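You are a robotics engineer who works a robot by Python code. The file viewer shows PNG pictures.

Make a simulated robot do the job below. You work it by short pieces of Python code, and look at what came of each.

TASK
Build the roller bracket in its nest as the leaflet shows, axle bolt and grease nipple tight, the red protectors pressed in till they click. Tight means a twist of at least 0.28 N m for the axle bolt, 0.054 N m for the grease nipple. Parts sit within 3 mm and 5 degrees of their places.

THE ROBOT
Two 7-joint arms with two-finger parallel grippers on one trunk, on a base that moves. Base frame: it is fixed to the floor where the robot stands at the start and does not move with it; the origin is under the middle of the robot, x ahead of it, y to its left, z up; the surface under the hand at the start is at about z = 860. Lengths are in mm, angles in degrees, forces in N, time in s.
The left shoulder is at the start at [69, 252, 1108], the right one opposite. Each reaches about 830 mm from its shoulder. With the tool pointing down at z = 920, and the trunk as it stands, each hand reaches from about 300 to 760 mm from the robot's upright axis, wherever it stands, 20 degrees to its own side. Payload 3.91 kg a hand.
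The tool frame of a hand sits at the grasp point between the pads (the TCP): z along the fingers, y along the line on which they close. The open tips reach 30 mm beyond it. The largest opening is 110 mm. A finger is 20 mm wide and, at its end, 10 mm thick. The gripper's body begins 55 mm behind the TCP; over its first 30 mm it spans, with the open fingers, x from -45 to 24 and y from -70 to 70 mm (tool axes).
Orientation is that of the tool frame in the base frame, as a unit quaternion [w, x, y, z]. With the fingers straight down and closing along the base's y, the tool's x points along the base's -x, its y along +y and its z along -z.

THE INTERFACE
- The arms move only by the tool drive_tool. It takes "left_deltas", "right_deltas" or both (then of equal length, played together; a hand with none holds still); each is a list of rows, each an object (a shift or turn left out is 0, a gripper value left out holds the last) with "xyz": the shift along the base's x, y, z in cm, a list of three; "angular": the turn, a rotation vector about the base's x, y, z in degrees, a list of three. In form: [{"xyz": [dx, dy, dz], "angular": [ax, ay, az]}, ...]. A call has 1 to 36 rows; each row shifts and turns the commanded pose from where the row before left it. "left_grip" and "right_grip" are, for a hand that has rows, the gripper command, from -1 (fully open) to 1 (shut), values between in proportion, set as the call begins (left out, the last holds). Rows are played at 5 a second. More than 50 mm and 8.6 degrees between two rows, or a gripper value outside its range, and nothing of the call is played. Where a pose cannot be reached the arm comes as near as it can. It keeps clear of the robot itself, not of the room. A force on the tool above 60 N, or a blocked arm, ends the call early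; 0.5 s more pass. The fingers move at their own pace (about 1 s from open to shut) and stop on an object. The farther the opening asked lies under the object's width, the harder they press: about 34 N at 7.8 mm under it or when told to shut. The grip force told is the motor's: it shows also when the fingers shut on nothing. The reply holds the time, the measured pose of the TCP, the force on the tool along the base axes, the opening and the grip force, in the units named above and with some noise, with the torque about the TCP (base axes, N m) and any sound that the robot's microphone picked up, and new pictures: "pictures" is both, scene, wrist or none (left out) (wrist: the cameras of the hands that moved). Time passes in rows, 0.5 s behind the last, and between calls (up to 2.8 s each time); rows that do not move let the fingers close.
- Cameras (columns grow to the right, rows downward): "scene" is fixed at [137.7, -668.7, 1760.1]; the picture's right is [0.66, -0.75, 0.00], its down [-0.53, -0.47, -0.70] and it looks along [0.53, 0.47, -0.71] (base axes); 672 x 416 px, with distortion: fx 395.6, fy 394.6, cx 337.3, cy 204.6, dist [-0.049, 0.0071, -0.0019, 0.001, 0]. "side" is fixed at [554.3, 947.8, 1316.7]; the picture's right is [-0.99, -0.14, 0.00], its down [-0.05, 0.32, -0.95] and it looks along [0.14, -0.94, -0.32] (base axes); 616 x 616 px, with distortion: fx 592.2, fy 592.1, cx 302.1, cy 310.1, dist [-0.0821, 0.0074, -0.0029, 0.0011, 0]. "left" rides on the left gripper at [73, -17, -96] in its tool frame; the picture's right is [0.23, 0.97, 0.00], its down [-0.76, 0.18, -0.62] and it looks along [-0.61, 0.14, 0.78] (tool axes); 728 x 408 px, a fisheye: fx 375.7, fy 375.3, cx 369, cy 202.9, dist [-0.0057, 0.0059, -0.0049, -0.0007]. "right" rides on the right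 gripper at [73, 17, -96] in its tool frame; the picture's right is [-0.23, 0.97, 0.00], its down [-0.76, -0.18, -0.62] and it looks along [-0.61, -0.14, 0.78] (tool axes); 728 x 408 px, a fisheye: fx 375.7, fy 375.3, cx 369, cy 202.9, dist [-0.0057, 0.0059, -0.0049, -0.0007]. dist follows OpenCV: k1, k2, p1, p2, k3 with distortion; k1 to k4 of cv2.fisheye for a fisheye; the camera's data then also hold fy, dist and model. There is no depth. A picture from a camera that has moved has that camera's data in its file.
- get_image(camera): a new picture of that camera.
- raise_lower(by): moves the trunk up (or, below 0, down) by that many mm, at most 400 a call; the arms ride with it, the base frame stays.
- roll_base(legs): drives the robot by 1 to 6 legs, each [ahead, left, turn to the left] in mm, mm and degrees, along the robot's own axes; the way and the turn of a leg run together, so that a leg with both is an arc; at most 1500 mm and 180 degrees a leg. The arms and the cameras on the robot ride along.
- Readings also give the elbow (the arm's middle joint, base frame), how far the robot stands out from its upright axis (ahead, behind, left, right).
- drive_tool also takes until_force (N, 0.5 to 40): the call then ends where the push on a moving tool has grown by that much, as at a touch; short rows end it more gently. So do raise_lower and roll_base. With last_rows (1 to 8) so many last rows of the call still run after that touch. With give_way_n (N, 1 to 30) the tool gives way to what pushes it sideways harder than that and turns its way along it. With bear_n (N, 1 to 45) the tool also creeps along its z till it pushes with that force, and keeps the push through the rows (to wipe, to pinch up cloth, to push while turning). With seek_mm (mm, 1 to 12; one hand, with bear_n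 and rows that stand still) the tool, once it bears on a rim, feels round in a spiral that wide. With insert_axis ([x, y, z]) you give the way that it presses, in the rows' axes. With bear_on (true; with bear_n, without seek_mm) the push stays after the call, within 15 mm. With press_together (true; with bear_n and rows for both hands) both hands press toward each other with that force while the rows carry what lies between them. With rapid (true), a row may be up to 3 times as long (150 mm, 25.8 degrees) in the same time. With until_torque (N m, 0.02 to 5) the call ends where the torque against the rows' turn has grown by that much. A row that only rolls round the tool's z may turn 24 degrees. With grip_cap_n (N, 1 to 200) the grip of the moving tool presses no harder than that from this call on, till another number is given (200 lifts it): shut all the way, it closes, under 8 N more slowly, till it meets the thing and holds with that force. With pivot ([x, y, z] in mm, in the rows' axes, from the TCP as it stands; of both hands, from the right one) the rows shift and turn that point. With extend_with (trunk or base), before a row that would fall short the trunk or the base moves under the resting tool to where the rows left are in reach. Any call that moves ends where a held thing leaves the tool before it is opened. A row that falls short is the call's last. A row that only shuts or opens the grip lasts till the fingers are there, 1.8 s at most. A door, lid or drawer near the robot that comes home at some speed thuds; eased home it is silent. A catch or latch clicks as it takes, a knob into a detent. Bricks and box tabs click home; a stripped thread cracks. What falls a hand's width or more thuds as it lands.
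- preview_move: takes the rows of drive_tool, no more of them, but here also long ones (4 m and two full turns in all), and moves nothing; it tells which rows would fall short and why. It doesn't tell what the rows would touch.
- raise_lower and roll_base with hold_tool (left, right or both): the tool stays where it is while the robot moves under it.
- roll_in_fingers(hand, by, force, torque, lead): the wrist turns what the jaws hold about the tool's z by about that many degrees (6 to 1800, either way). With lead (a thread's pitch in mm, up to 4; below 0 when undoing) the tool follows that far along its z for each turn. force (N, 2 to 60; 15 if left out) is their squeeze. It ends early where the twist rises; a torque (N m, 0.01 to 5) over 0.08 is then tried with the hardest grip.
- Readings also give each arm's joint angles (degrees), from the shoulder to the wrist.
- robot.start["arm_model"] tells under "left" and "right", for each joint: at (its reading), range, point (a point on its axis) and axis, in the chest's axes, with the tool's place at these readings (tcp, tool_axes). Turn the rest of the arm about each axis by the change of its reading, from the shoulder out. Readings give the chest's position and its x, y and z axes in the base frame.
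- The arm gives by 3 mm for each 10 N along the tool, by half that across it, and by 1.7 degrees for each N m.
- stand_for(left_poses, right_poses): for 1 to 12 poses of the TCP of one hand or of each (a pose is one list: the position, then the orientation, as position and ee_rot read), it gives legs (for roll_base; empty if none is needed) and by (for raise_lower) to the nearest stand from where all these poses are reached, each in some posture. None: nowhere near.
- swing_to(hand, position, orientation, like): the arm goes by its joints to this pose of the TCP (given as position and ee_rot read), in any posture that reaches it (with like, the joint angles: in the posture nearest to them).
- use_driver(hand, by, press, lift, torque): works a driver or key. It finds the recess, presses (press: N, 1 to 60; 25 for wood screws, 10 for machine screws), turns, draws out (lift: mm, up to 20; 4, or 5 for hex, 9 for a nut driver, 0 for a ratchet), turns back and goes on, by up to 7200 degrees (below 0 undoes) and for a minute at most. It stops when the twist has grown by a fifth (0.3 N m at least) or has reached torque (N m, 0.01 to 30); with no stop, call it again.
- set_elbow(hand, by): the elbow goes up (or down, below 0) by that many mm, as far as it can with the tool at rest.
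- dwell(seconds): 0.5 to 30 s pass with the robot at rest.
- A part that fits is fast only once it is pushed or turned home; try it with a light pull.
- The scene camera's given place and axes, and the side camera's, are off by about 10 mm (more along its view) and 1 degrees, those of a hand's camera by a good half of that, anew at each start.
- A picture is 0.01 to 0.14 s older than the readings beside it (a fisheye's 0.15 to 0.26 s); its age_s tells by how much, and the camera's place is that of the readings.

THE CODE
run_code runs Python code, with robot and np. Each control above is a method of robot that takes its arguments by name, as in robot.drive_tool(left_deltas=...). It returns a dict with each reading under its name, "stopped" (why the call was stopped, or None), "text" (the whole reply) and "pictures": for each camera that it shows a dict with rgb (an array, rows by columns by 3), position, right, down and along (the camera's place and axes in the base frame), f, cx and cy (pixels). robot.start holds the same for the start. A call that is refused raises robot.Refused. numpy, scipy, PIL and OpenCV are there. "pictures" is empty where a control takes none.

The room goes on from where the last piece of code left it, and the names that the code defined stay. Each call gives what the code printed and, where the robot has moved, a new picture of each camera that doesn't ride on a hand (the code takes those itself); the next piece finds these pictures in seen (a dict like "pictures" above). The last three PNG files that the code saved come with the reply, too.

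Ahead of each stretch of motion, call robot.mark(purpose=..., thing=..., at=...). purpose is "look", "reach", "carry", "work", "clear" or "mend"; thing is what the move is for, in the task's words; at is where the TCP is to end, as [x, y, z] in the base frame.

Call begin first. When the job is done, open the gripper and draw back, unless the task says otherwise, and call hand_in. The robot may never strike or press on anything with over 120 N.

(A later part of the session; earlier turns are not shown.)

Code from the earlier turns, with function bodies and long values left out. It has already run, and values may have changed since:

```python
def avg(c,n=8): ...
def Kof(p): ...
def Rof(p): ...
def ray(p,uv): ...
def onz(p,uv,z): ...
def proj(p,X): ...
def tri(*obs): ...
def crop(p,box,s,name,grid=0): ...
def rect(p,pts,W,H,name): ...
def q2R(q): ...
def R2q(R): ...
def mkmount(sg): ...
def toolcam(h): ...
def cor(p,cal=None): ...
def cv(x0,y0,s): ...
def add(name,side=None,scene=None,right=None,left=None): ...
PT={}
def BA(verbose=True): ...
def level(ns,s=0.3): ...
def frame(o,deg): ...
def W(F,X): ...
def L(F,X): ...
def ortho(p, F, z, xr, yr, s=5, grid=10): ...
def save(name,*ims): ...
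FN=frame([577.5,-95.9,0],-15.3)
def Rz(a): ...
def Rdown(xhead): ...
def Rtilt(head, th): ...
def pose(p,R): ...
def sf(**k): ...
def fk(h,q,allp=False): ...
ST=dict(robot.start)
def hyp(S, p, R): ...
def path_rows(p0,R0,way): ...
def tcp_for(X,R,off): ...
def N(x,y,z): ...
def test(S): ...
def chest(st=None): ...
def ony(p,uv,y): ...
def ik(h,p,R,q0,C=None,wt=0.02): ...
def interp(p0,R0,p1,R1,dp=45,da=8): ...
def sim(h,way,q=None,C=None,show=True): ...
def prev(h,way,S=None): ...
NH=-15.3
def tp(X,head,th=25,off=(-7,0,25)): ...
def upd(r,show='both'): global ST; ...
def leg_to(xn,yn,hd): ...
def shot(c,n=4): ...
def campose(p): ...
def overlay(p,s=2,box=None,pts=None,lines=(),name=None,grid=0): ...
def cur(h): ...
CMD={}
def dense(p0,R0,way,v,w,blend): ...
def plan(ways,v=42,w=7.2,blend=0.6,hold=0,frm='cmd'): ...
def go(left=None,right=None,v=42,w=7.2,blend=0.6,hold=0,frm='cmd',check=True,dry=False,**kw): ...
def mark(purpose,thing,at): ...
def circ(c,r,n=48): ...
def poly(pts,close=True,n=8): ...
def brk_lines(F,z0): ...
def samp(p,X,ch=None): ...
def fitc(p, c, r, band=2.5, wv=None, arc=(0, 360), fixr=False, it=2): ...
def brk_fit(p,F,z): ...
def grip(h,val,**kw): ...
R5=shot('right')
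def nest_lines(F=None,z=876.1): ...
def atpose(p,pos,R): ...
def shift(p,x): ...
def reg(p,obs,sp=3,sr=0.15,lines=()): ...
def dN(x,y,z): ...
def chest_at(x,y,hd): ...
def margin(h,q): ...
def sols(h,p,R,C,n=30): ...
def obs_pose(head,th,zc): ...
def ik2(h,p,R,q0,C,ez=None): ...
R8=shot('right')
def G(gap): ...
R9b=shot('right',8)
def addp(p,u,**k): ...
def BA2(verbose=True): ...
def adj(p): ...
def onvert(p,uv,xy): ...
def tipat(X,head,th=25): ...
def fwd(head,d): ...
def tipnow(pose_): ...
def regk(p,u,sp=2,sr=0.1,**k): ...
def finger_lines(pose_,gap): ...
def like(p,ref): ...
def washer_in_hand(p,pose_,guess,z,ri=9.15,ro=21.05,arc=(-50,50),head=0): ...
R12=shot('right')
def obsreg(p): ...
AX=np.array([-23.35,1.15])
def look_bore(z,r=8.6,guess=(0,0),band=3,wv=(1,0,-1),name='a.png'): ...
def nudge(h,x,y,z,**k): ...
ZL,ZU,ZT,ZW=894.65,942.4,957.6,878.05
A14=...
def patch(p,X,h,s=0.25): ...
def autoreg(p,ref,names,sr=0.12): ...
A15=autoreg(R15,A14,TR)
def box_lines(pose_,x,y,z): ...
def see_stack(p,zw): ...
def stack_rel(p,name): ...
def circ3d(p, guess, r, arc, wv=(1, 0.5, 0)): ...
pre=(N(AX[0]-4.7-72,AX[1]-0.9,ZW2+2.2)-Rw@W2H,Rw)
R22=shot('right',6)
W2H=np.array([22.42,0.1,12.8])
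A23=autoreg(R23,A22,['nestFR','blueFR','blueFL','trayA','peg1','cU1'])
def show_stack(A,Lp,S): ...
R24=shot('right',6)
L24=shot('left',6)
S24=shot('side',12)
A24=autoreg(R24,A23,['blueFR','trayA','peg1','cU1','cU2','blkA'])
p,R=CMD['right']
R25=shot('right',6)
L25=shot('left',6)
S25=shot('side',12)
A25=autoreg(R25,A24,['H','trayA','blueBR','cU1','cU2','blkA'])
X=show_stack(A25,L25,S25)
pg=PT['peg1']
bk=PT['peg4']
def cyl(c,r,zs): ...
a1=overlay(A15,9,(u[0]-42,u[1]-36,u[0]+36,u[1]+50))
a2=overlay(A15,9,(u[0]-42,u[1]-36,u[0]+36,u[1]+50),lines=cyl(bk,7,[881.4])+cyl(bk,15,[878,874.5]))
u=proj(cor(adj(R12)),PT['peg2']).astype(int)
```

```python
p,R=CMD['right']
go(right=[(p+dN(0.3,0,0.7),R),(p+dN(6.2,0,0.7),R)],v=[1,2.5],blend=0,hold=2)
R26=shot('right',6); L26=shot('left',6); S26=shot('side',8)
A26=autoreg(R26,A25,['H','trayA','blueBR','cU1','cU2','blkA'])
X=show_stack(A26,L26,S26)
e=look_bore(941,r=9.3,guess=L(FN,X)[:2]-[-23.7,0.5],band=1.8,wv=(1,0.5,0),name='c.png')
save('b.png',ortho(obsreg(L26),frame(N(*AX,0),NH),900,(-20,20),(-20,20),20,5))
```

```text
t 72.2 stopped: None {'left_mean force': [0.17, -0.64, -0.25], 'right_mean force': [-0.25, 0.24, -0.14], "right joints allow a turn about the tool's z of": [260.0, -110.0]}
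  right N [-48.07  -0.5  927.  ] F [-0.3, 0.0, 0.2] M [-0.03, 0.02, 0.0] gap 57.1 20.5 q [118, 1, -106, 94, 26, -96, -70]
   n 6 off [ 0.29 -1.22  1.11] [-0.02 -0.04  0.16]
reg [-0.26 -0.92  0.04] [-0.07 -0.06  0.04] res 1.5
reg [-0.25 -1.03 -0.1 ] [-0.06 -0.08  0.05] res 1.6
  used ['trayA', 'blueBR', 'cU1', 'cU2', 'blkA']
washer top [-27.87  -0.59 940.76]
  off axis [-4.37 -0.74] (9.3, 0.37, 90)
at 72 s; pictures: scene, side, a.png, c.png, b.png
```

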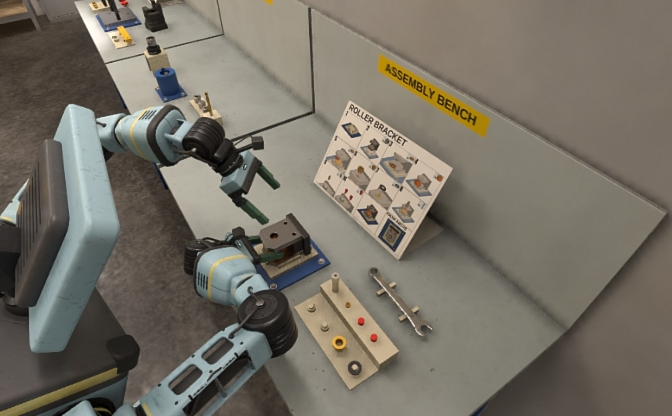

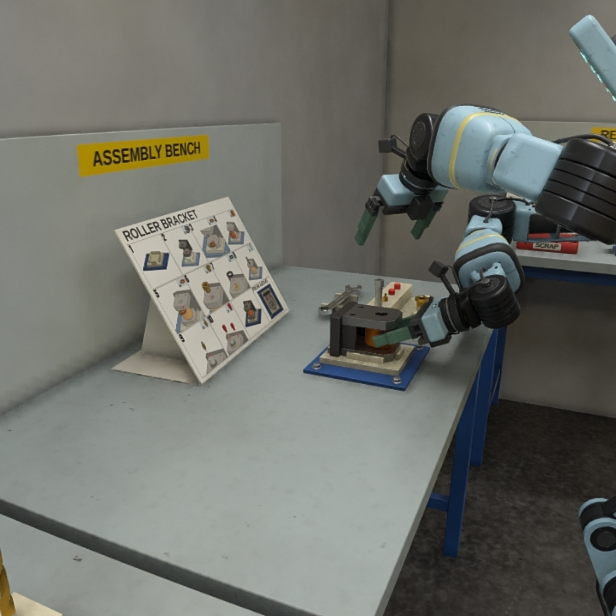

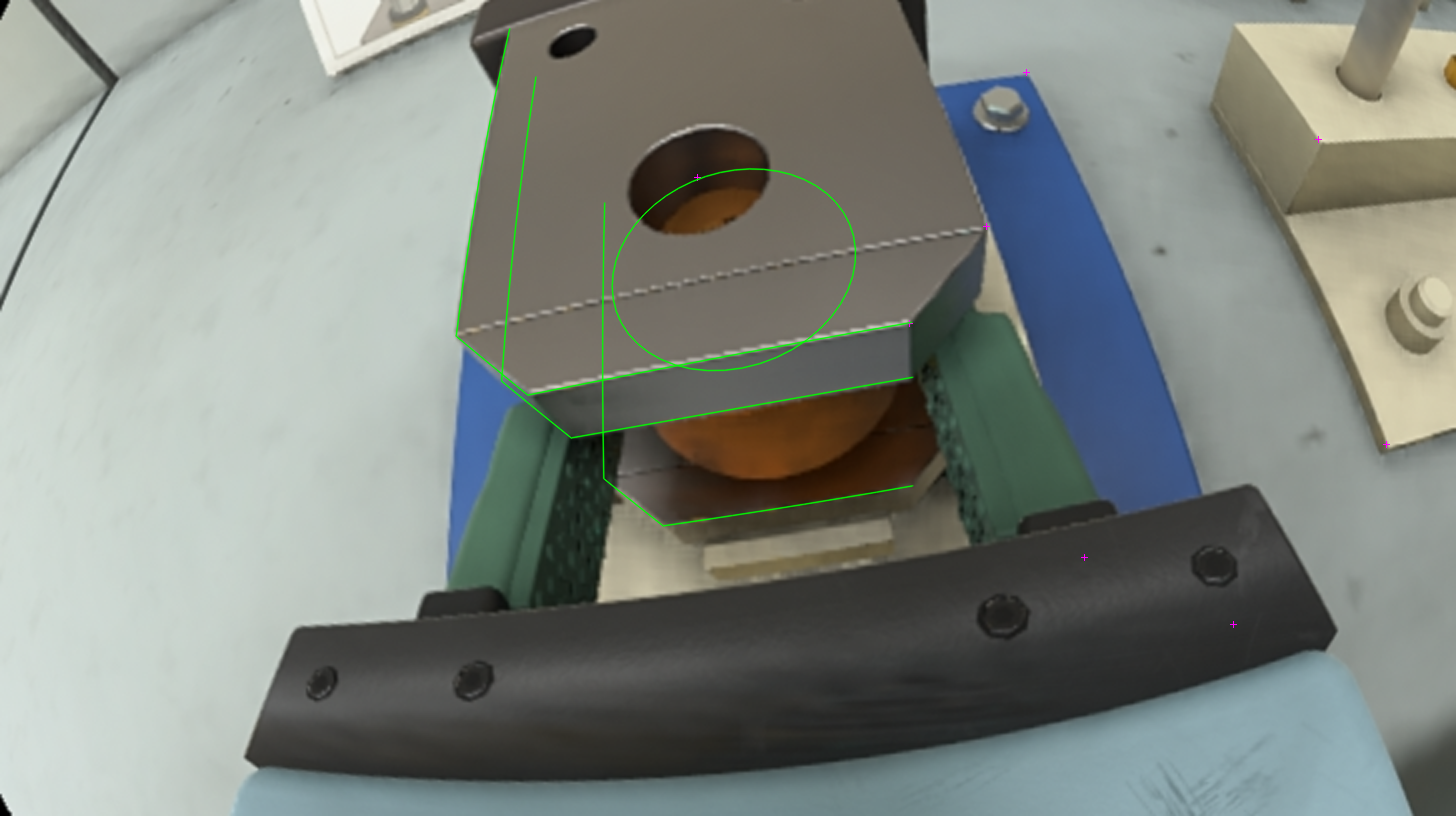

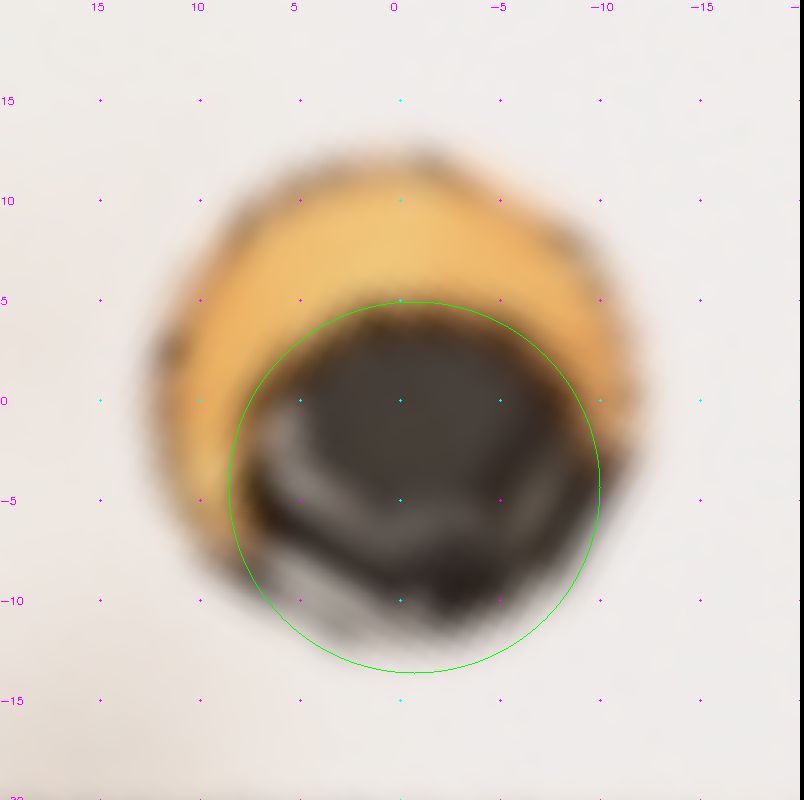

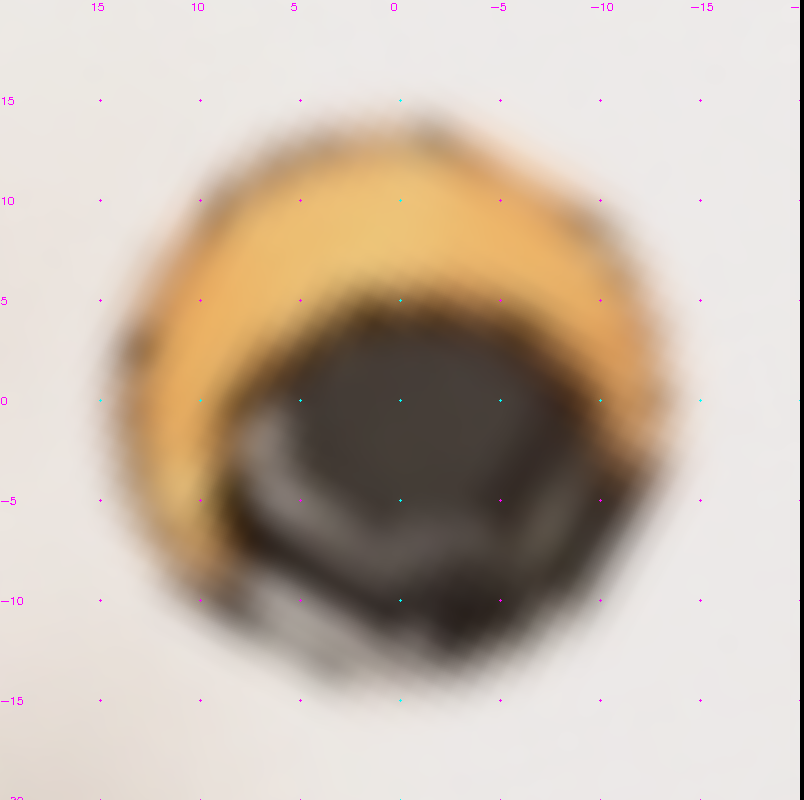

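```python
nudge('right',0.4,1.3,0.3,hold=1)
def bore2(p,g=(-4.2,0)):
    c=fitc(p,N(AX[0]+g[0],AX[1]+g[1],941),8.8,1.8,wv=(1,0.5,0),arc=[(-85,85)],fixr=True,it=3); e=L(FN,c[0])[:2]-AX; print('  upper washer off axis',e,c[1:]); return e
bore2(obsreg(L26)); B27=obsreg(shot('left',6)); e=bore2(B27)
R27=shot('right',6); A27=autoreg(R27,A26,['H','trayA','blueBR','cU1','cU2','blkA']); a,B=campose(A27); print(L(FN,a+B@W2H))
save('a.png',ortho(B27,frame(N(*AX,0),NH),941,(-20,20),(-20,20),20,5))
if abs(e[1])<0.7 and abs(e[0]+4.1)<0.8:
    mark('clear','roller',pre[0])
    grip('right',G(68))
    B28=obsreg(shot('left',6)); e=bore2(B28); save('b.png',ortho(B28,frame(N(*AX,0),NH),941,(-20,20),(-20,20),20,5))
```

```text
t 72.7 stopped: None {"right joints allow a turn about the tool's z of": [260.0, -110.0]}
  right N [-47.03   0.61 926.4 ] F [-0.1, -0.5, -1.2] M [0.0, 0.02, -0.01] gap 57.1 20.7 q [118, 1, -106, 94, 26, -96, -70]
   n 2 off [ 0.93 -1.4   0.21] [0.01 0.22 0.06]
  upper washer off axis [-3.95 -0.88] (8.8, 0.15, 43)
  upper washer off axis [-3.72 -0.76] (8.8, 0.16, 43)
reg [-2.14 -1.37 -1.03] [-0.03 -0.11  0.1 ] res 1.0
reg [-1.98 -1.36 -1.15] [-0.05 -0.09  0.11] res 0.9
  used ['H', 'trayA', 'blueBR', 'cU1', 'cU2', 'blkA']
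[-27.88  -0.45 940.81]
at 73 s; pictures: scene, side, a.png
```

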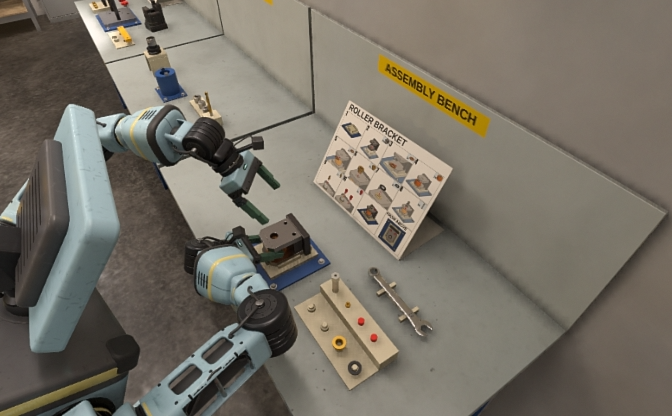

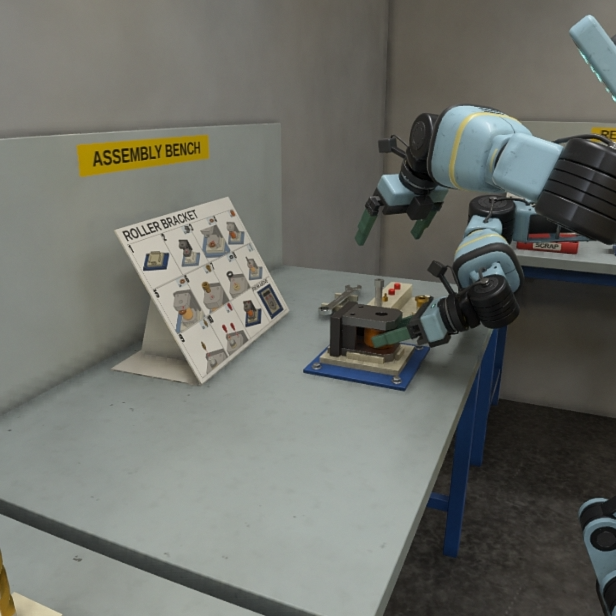

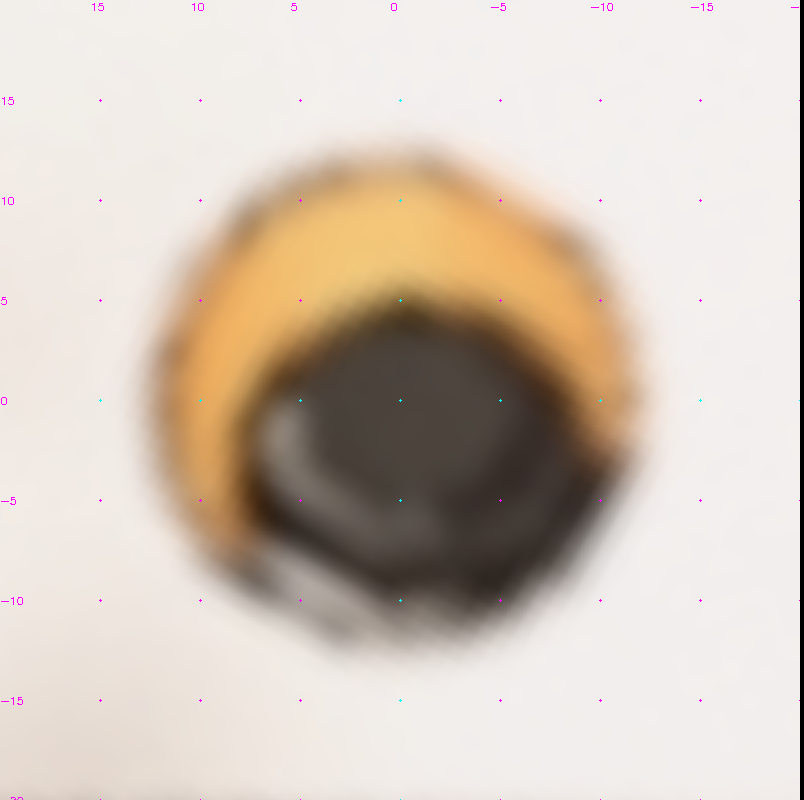

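```python
nudge('right',0,1.0,0,hold=1)
B27=obsreg(shot('left',6)); e=bore2(B27)
R27=shot('right',6); A27=autoreg(R27,A26,['H','trayA','blueBR','cU1','cU2','blkA']); a,B=campose(A27); print(L(FN,a+B@W2H))
mark('clear','roller',pre[0])
grip('right',G(70))
B28=obsreg(shot('left',6)); e=bore2(B28); save('b.png',ortho(B28,frame(N(*AX,0),NH),941,(-20,20),(-20,20),20,5))
c=fitc(A15,[*bk[:2],878.3],16,2,wv=(1,1,1),arc=[(-150,30)]); print(L(FN,c[0]),c[1:])
c=fitc(A14,[*bk[:2],878.3],16,2,wv=(1,1,1),arc=[(-150,30)]); print(L(FN,c[0]),c[1:])
c=fitc(A15,[*PT['bush'][:2],895.4],16,2,wv=(0,0,1),arc=[(-120,40)]); print('bush',L(FN,c[0]),c[1:])
```

```text
t 73.2 stopped: None {"right joints allow a turn about the tool's z of": [260.0, -110.0]}
  right N [-45.56   3.19 927.  ] F [0.5, -0.7, -1.2] M [0.0, 0.0, 0.0] gap 57.1 20.4 q [118, 1, -106, 94, 26, -96, -70]
   n 2 off [2.41 0.18 0.81] [ 0.01 -0.04  0.32]
  upper washer off axis [-2.05  1.39] (8.8, 0.21, 43)
reg [-0.61 -2.66  0.1 ] [0.04 0.01 0.06] res 7.4
reg [-0.6  -2.51  0.02] [0.01 0.02 0.04] res 9.3
  used ['H', 'trayA', 'blueBR', 'cU1', 'cU2', 'blkA']
[-26.6    1.45 941.09]
t 73.8 stopped: None {'left_mean force': [0.27, 0.02, 0.31], 'right_mean force': [-0.09, 0.02, -0.46], "right joints allow a turn about the tool's z of": [260.0, -110.0]}
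  right N [-45.58   3.29 927.1 ] F [-0.7, 0.2, 0.1] M [-0.01, 0.03, 0.02] gap 70.5 0.0 q [118, 1, -106, 94, 26, -96, -70]
  upper washer off axis [-2.59  2.7 ] (8.8, 0.28, 43)
[ -27.59 -385.53  878.3 ] (16.11, 0.05, 45)
[ -27.61 -385.54  878.3 ] (16.09, 0.09, 45)
bush [ -27.42 -321.94  895.4 ] (16.1, 0.04, 40)
at 74 s; pictures: scene, side, b.png
```

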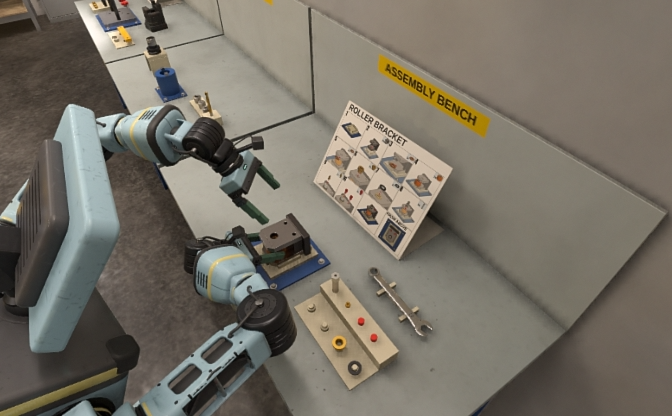

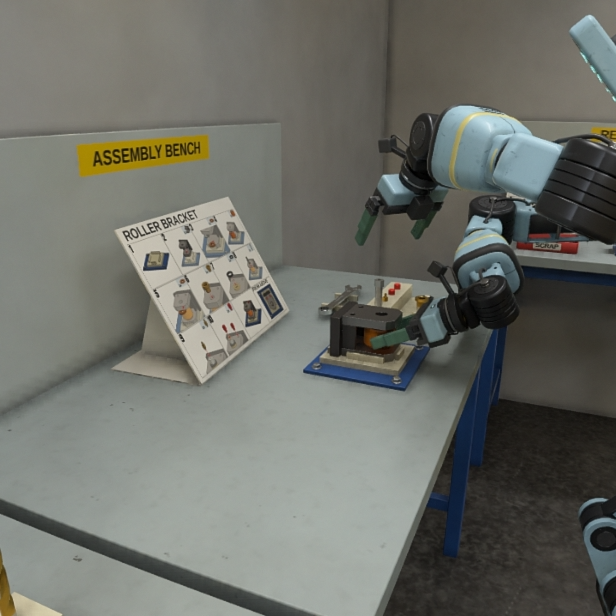

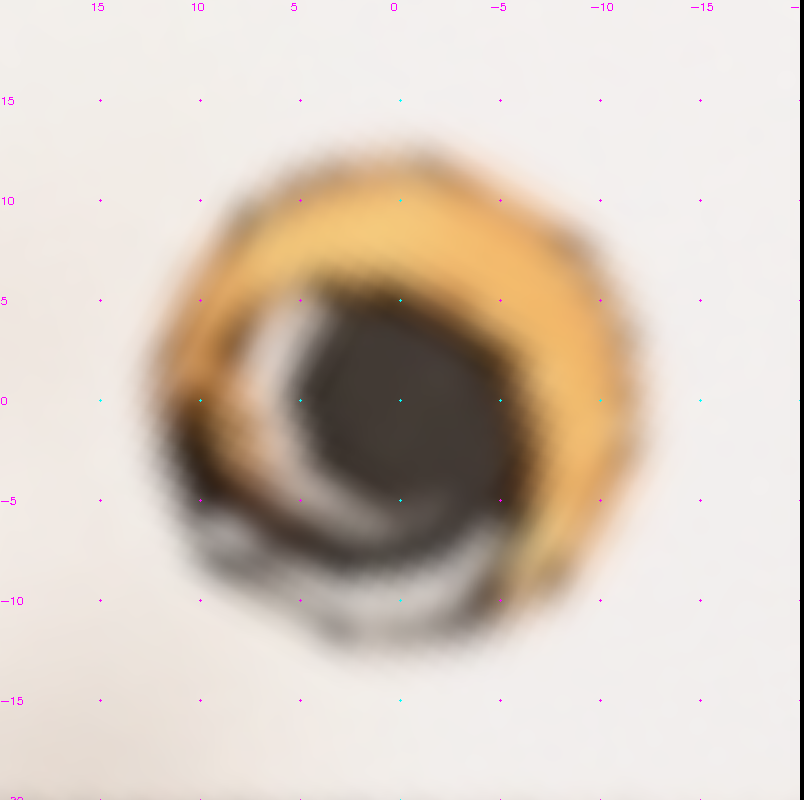

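```python
BR=['H','trayA','blueBR','cU1','cU2','blkA']
def state():
    B=obsreg(shot('left',6)); e=bore2(B,g=G0[0]); G0[0]=e
    A=autoreg(shot('right',6),A26,BR); a,Bm=campose(A); print('hand centre off axis',L(FN,a+Bm@W2H)-[-23.7-4.1,0.45,941])
    save('b.png',ortho(B,frame(N(*AX,0),NH),941,(-20,20),(-20,20),20,5)); overlay(A,pts=BR,lines=[circ(N(-23.7,0.55,901.5),29.2)],name='a.png'); return A,B
G0=[(-2.6,2.7)]
A,B=state()
```

```text
upper washer off axis [-2.55  2.64] (8.8, 0.32, 43)
reg [-0.88 -1.39 -0.33] [-0.13 -0.01  0.04] res 1.5
reg [-1.03 -1.35 -0.24] [-0.12 -0.02  0.06] res 1.3
  used ['H', 'trayA', 'blueBR', 'cU1', 'blkA']
hand centre off axis [ 0.84  2.16 -0.02]
at 74 s; pictures: b.png, a.png
```

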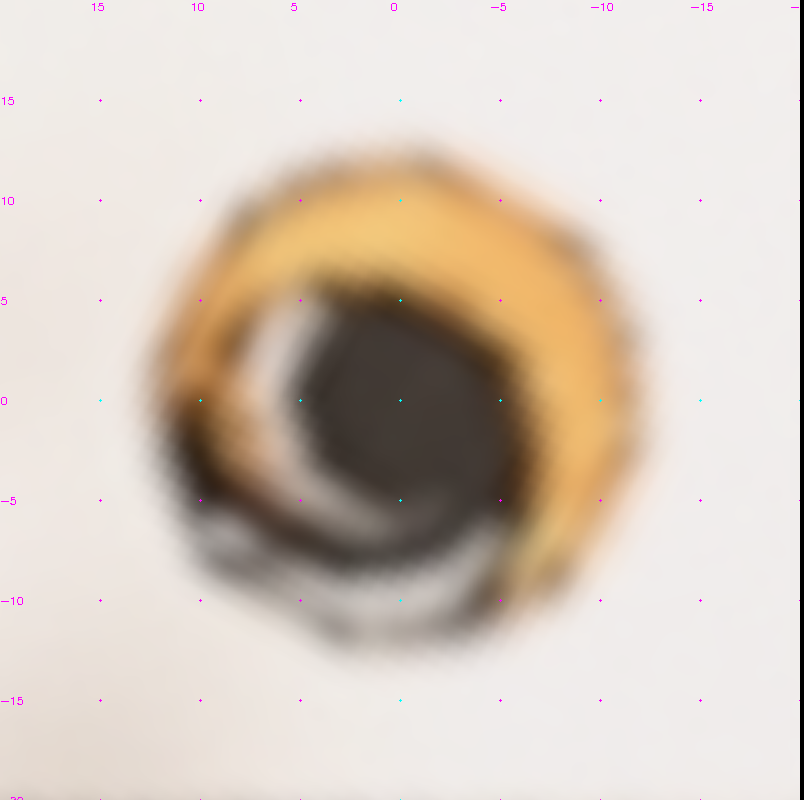

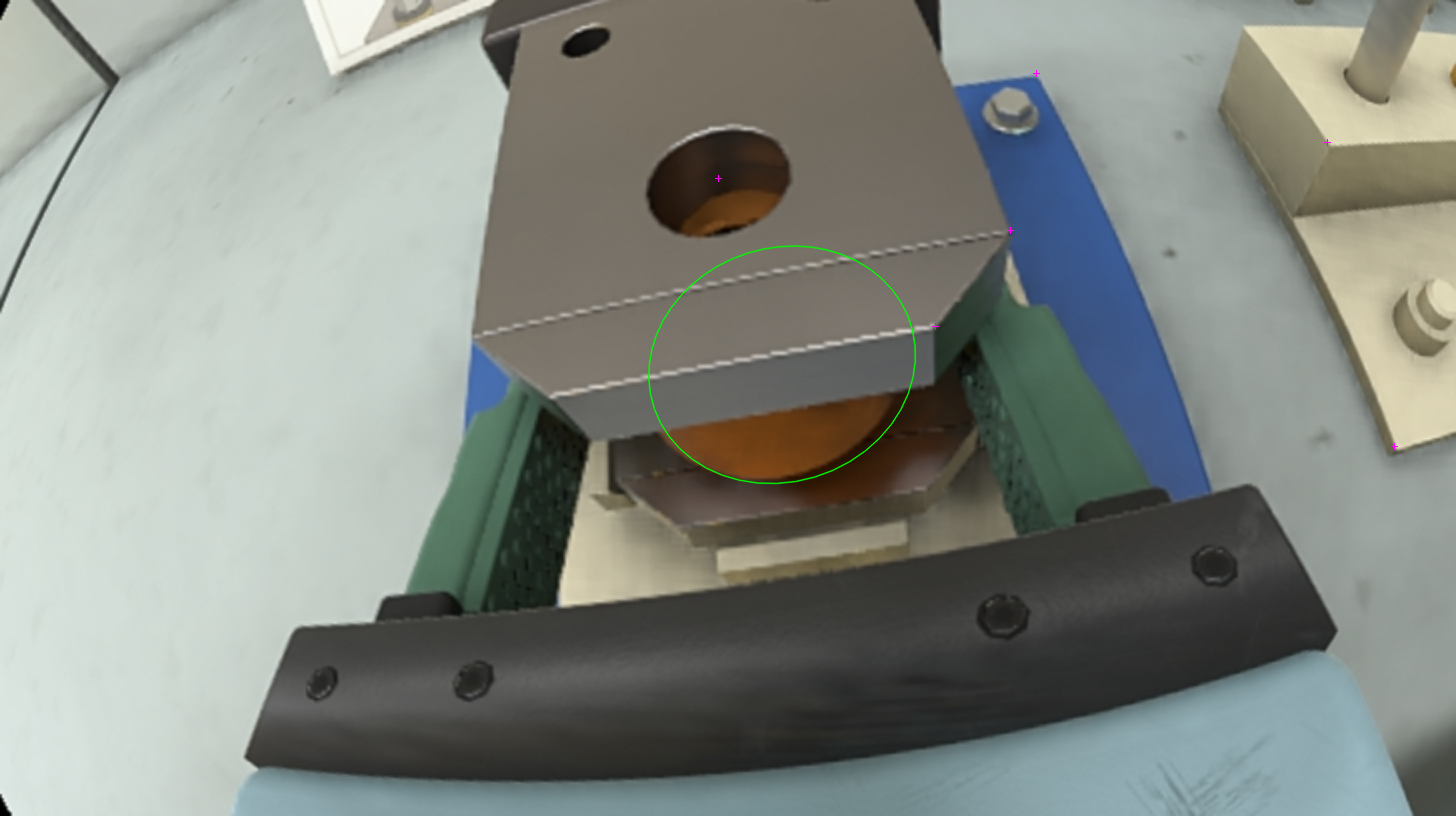

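```python
mark('mend','roller',CMD['right'][0]+dN(0,-2.3,0))
nudge('right',0,-2.3,0,hold=3)
A,B=state()
```

```text
t 74.7 stopped: None {'left_mean force': [-0.09, 0.07, 0.03], 'right_mean force': [-0.12, -0.13, 0.03], "right joints allow a turn about the tool's z of": [260.0, -110.0]}
  right N [-47.    -0.62 926.5 ] F [0.1, 1.0, 0.4] M [-0.01, -0.02, 0.0] gap 70.5 0.1 q [118, 1, -106, 94, 26, -96, -70]
   n 4 off [ 0.96 -1.34  0.31] [ 0.01 -0.04  0.32]
  upper washer off axis [-2.49  2.94] (8.8, 0.28, 43)
reg [ 0.16  0.89 -0.89] [-0.   -0.05  0.17] res 1.4
reg [ 0.06  1.03 -0.48] [ 0.04 -0.04  0.14] res 1.2
  used ['trayA', 'blueBR', 'cU1', 'cU2', 'blkA']
hand centre off axis [ 0.85 -0.3   0.21]
at 75 s; pictures: scene, side, b.png, a.png
```

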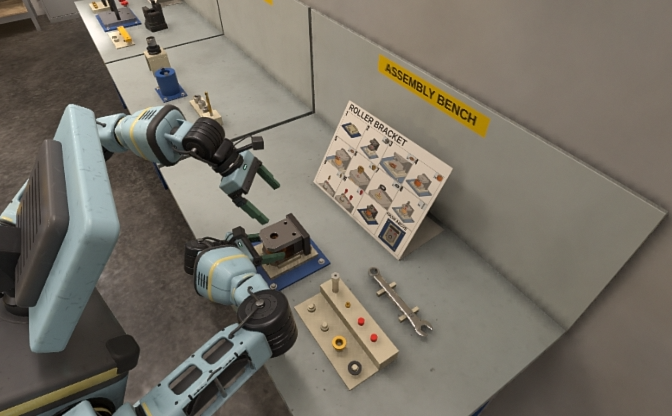

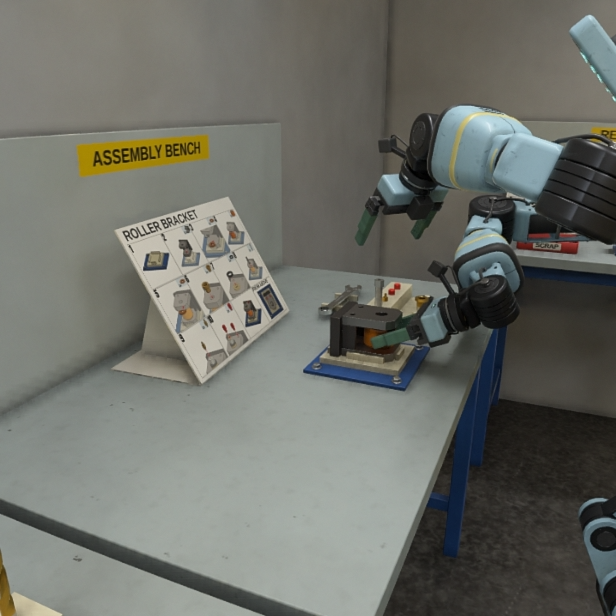

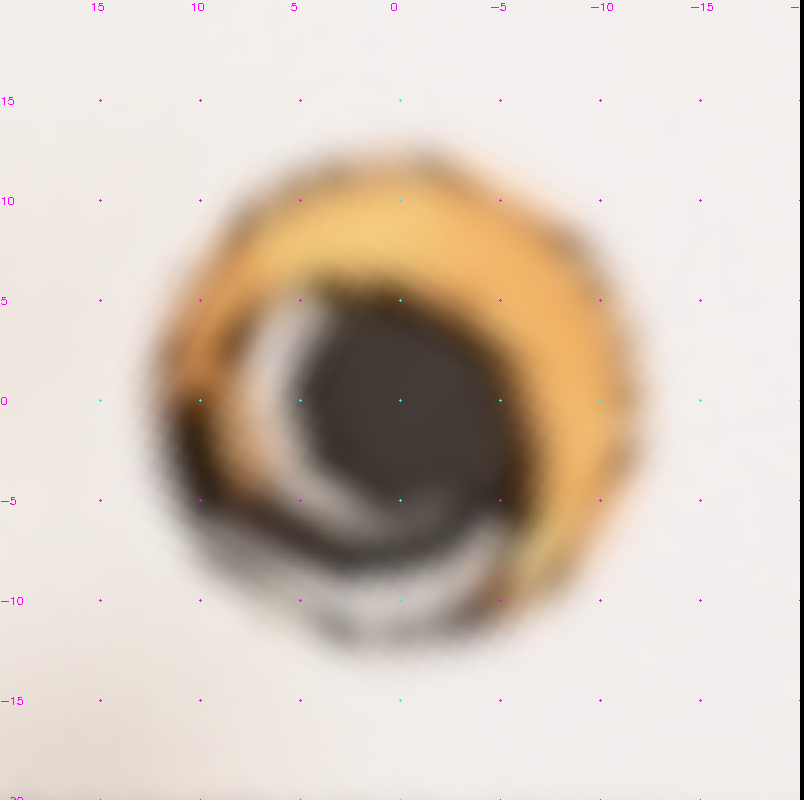

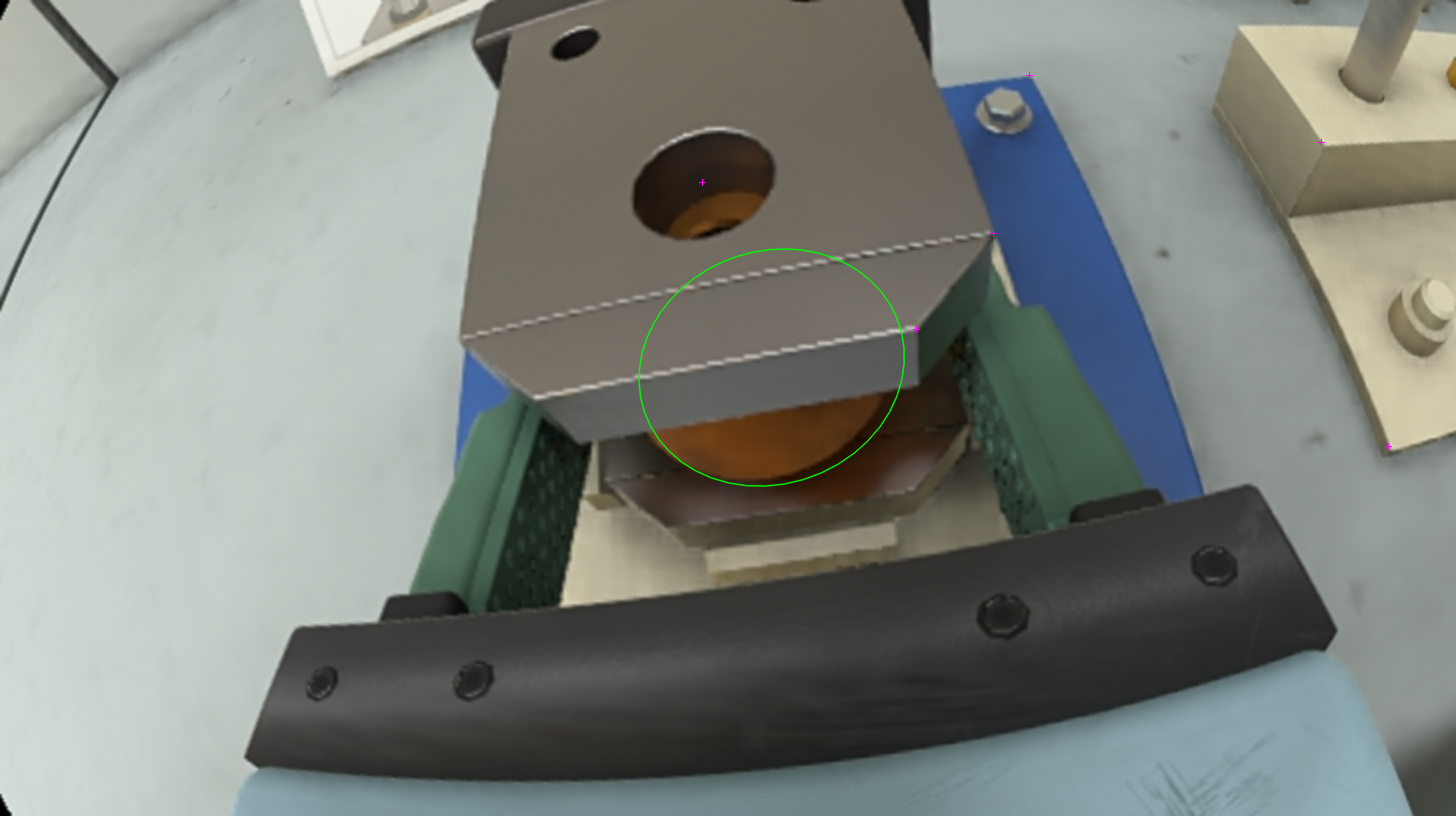

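```python
grip('right',1,grip_cap_n=6)
G0[0]=(-2.6,0.2); A,B=state()
if ST['right_finger_gap']<60:
    mark('clear','roller',pre[0]); grip('right',G(68))
```

```text
t 76.1 stopped: None {'left_mean force': [-0.05, -0.15, 0.15], 'right_mean force': [0.07, -0.23, 0.03], "right joints allow a turn about the tool's z of": [260.0, -110.0]}
  right N [-47.05  -0.43 926.5 ] F [0.6, 0.1, -0.3] M [0.02, 0.0, 0.01] gap 57.2 4.1 q [118, 1, -106, 94, 26, -96, -70]
  upper washer off axis [-2.84  0.22] (8.8, 0.15, 43)
reg [ 0.14  1.02 -0.63] [ 0.01 -0.01  0.2 ] res 7.5
reg [ 0.13  1.04 -0.39] [0.03 0.02 0.19] res 6.4
  used ['H', 'trayA', 'blueBR', 'cU1', 'cU2', 'blkA']
hand centre off axis [ 0.82 -0.18  0.23]
t 77.1 stopped: None {'left_mean force': [-0.11, -0.31, 0.09], 'right_mean force': [-0.12, 0.0, 0.31], "right joints allow a turn about the tool's z of": [260.0, -110.0]}
  right N [-47.05  -0.43 926.5 ] F [0.1, -0.2, 0.6] M [0.01, -0.01, -0.02] gap 68.1 0.0 q [118, 1, -106, 94, 26, -96, -70]
at 77 s; pictures: scene, side, b.png, a.png
```

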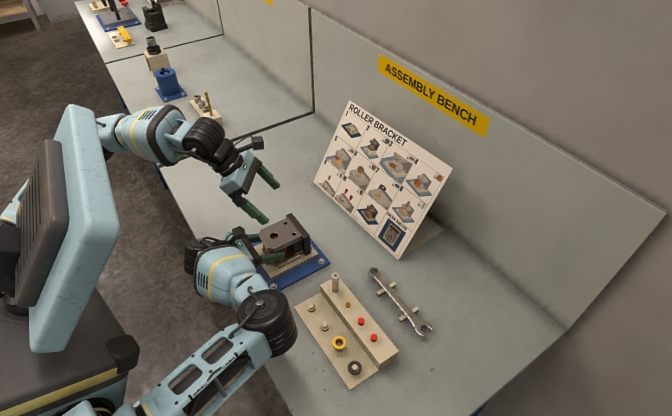

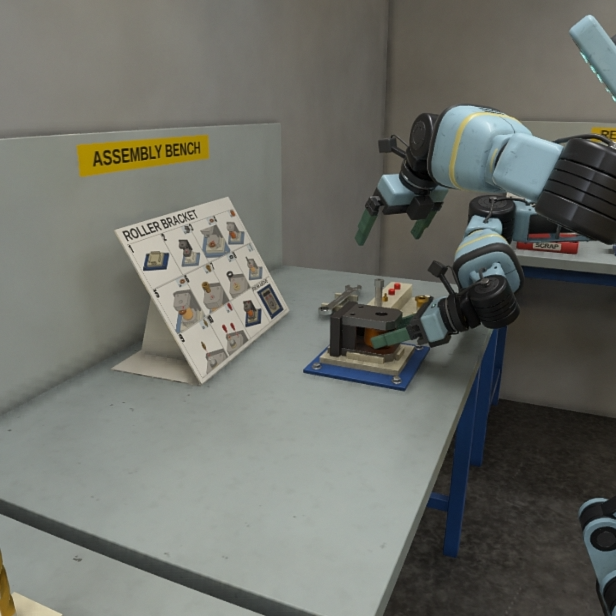

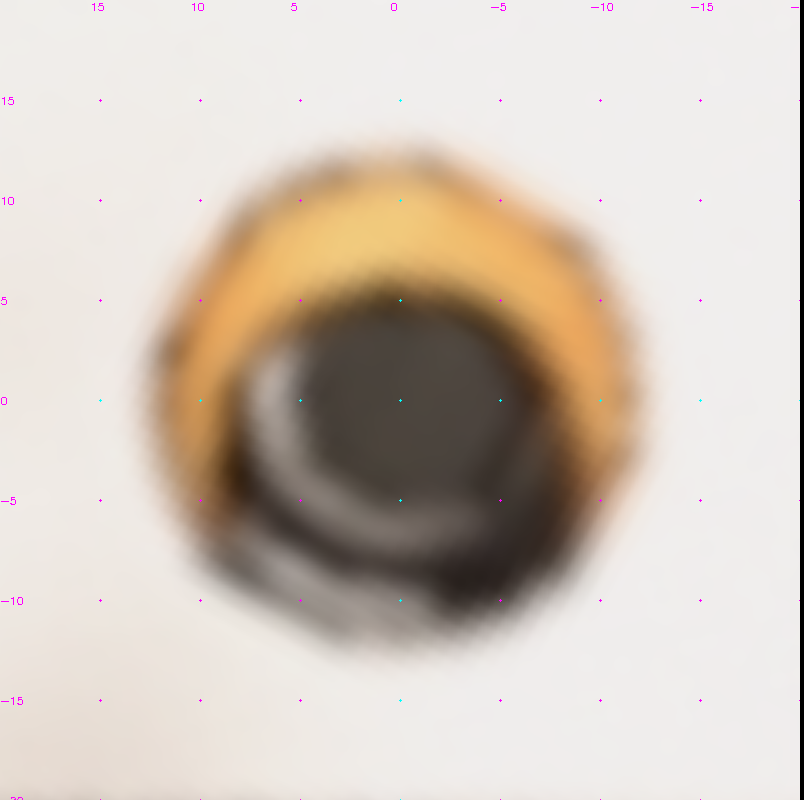

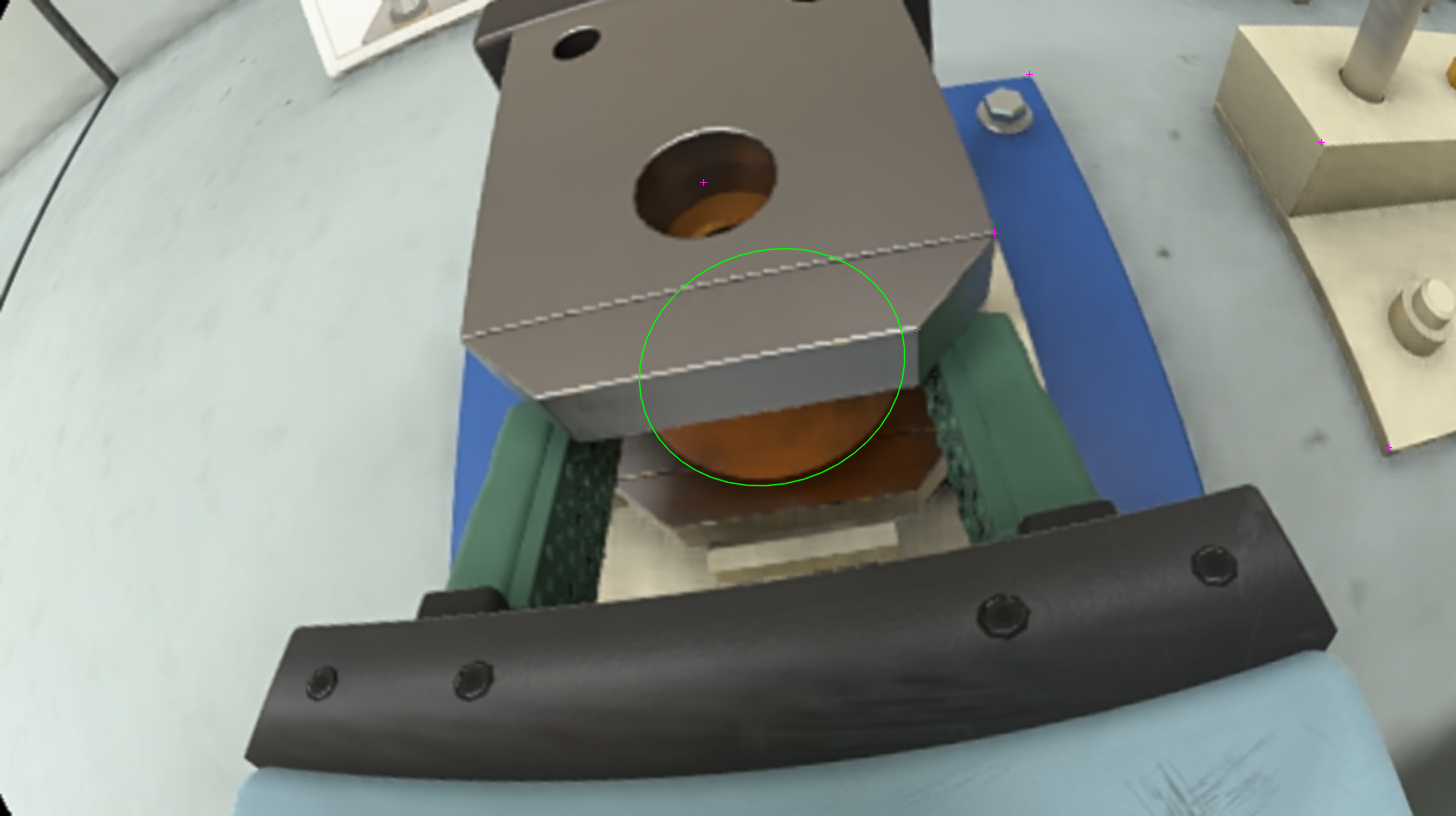

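```python
A,B=state(); B30=B
```

```text
upper washer off axis [-2.84  0.23] (8.8, 0.15, 43)
reg [ 0.31  1.14 -0.94] [-0.03 -0.02  0.14] res 7.7
reg [ 0.27  1.09 -0.6 ] [0.02 0.02 0.17] res 6.4
  used ['H', 'trayA', 'blueBR', 'cU1', 'cU2', 'blkA']
hand centre off axis [ 0.96 -0.18  0.02]
at 77 s; pictures: b.png, a.png
```

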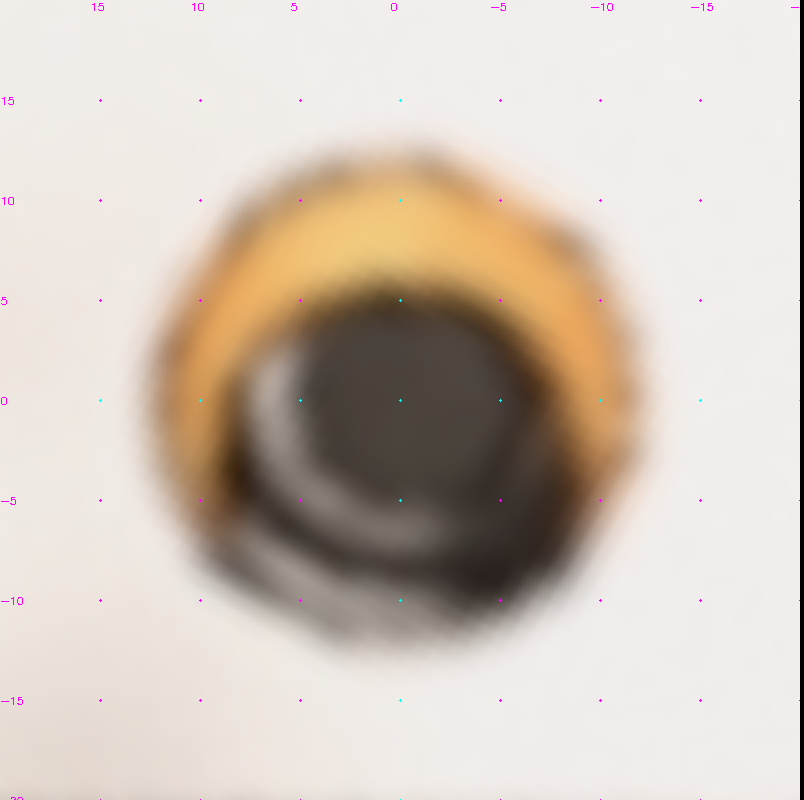

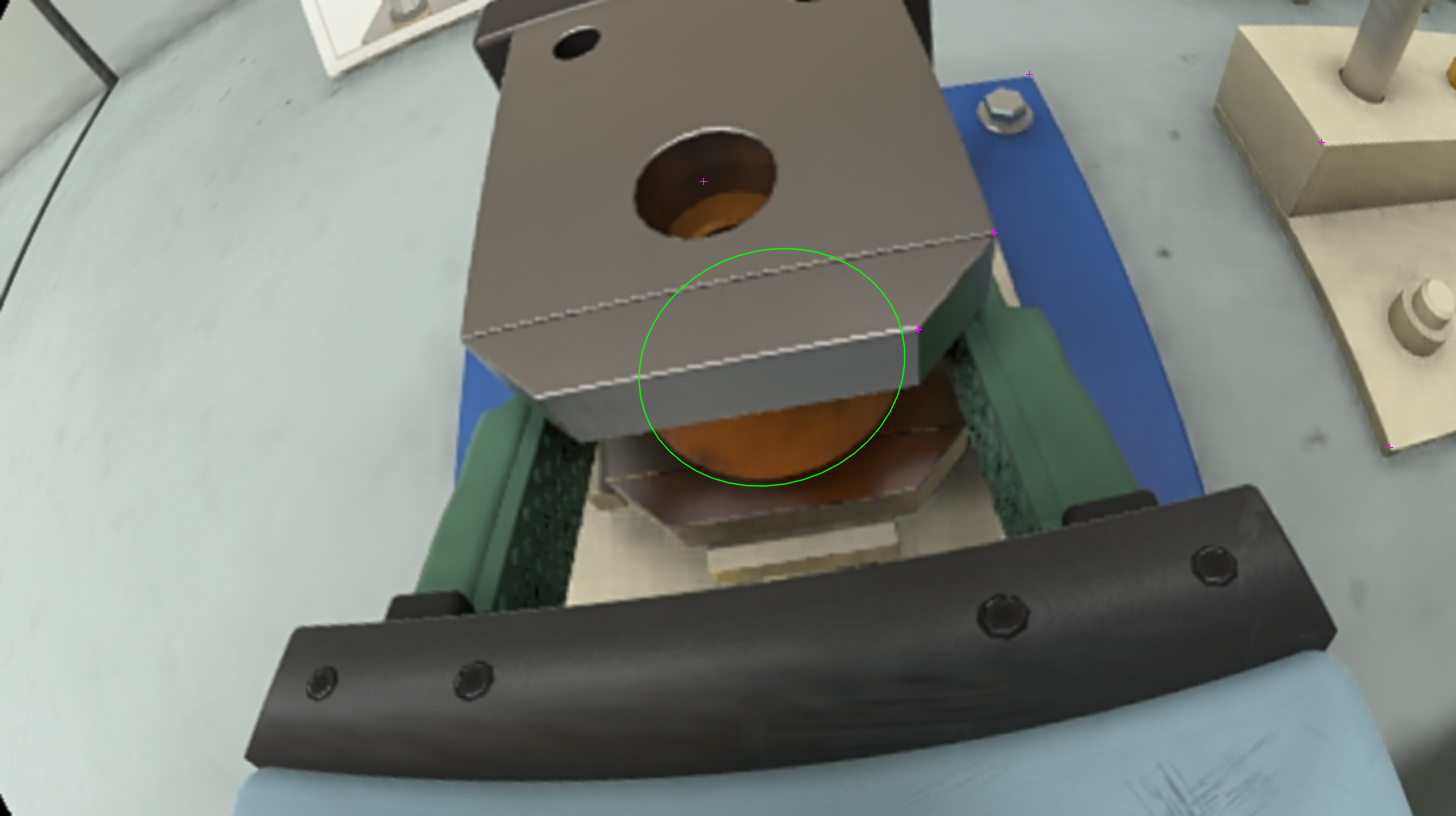

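```python
p,R=CMD['right']; CMD['right']=(p+dN(0.7,-0.8,0.5),R); p,R=CMD['right']
park=(N(-140,-370,1040),Rdown(NH+12))
way=[(p+dN(-15,0,0.5),R),(p+dN(-62,0,6),R),(N(-140,-130,985),Rtilt(NH+8,50)),park]
mark('clear','roller',park[0])
go(right=way,v=[10,22,38,42],blend=0.5,right_grip=G(72),grip_cap_n=200)
B=obsreg(shot('left',8)); e=bore2(B,(-2.8,0.2)); save('b.png',ortho(B,frame(N(*AX,0),NH),941,(-20,20),(-20,20),20,5))
S31=shot('side',10); crop(S31,(325,295,410,370),12,'a.png')
Fb=frame([*PT['bolt'][:2],0],NH)
save('c.png',ortho(adj(R8),Fb,963.6,(-20,20),(-20,20),15,5),ortho(adj(R5),Fb,963.6,(-20,20),(-20,20),15,5))
```

```text
t 80.5 stopped: None {"right joints allow a turn about the tool's z of": [290.0, -50.0]}
  right N [-139.8  -368.55 1040.4 ] F [0.5, 0.3, -0.5] M [0.0, 0.0, 0.01] gap 72.2 0.0 q [125, 65, -73, 120, 104, -108, -123]
   n 15 off [0.2  1.45 0.4 ] [ 0.06  0.25 -0.14]
  upper washer off axis [-2.78  0.04] (8.8, 0.2, 43)
at 81 s; pictures: scene, side, b.png, a.png, c.png
```

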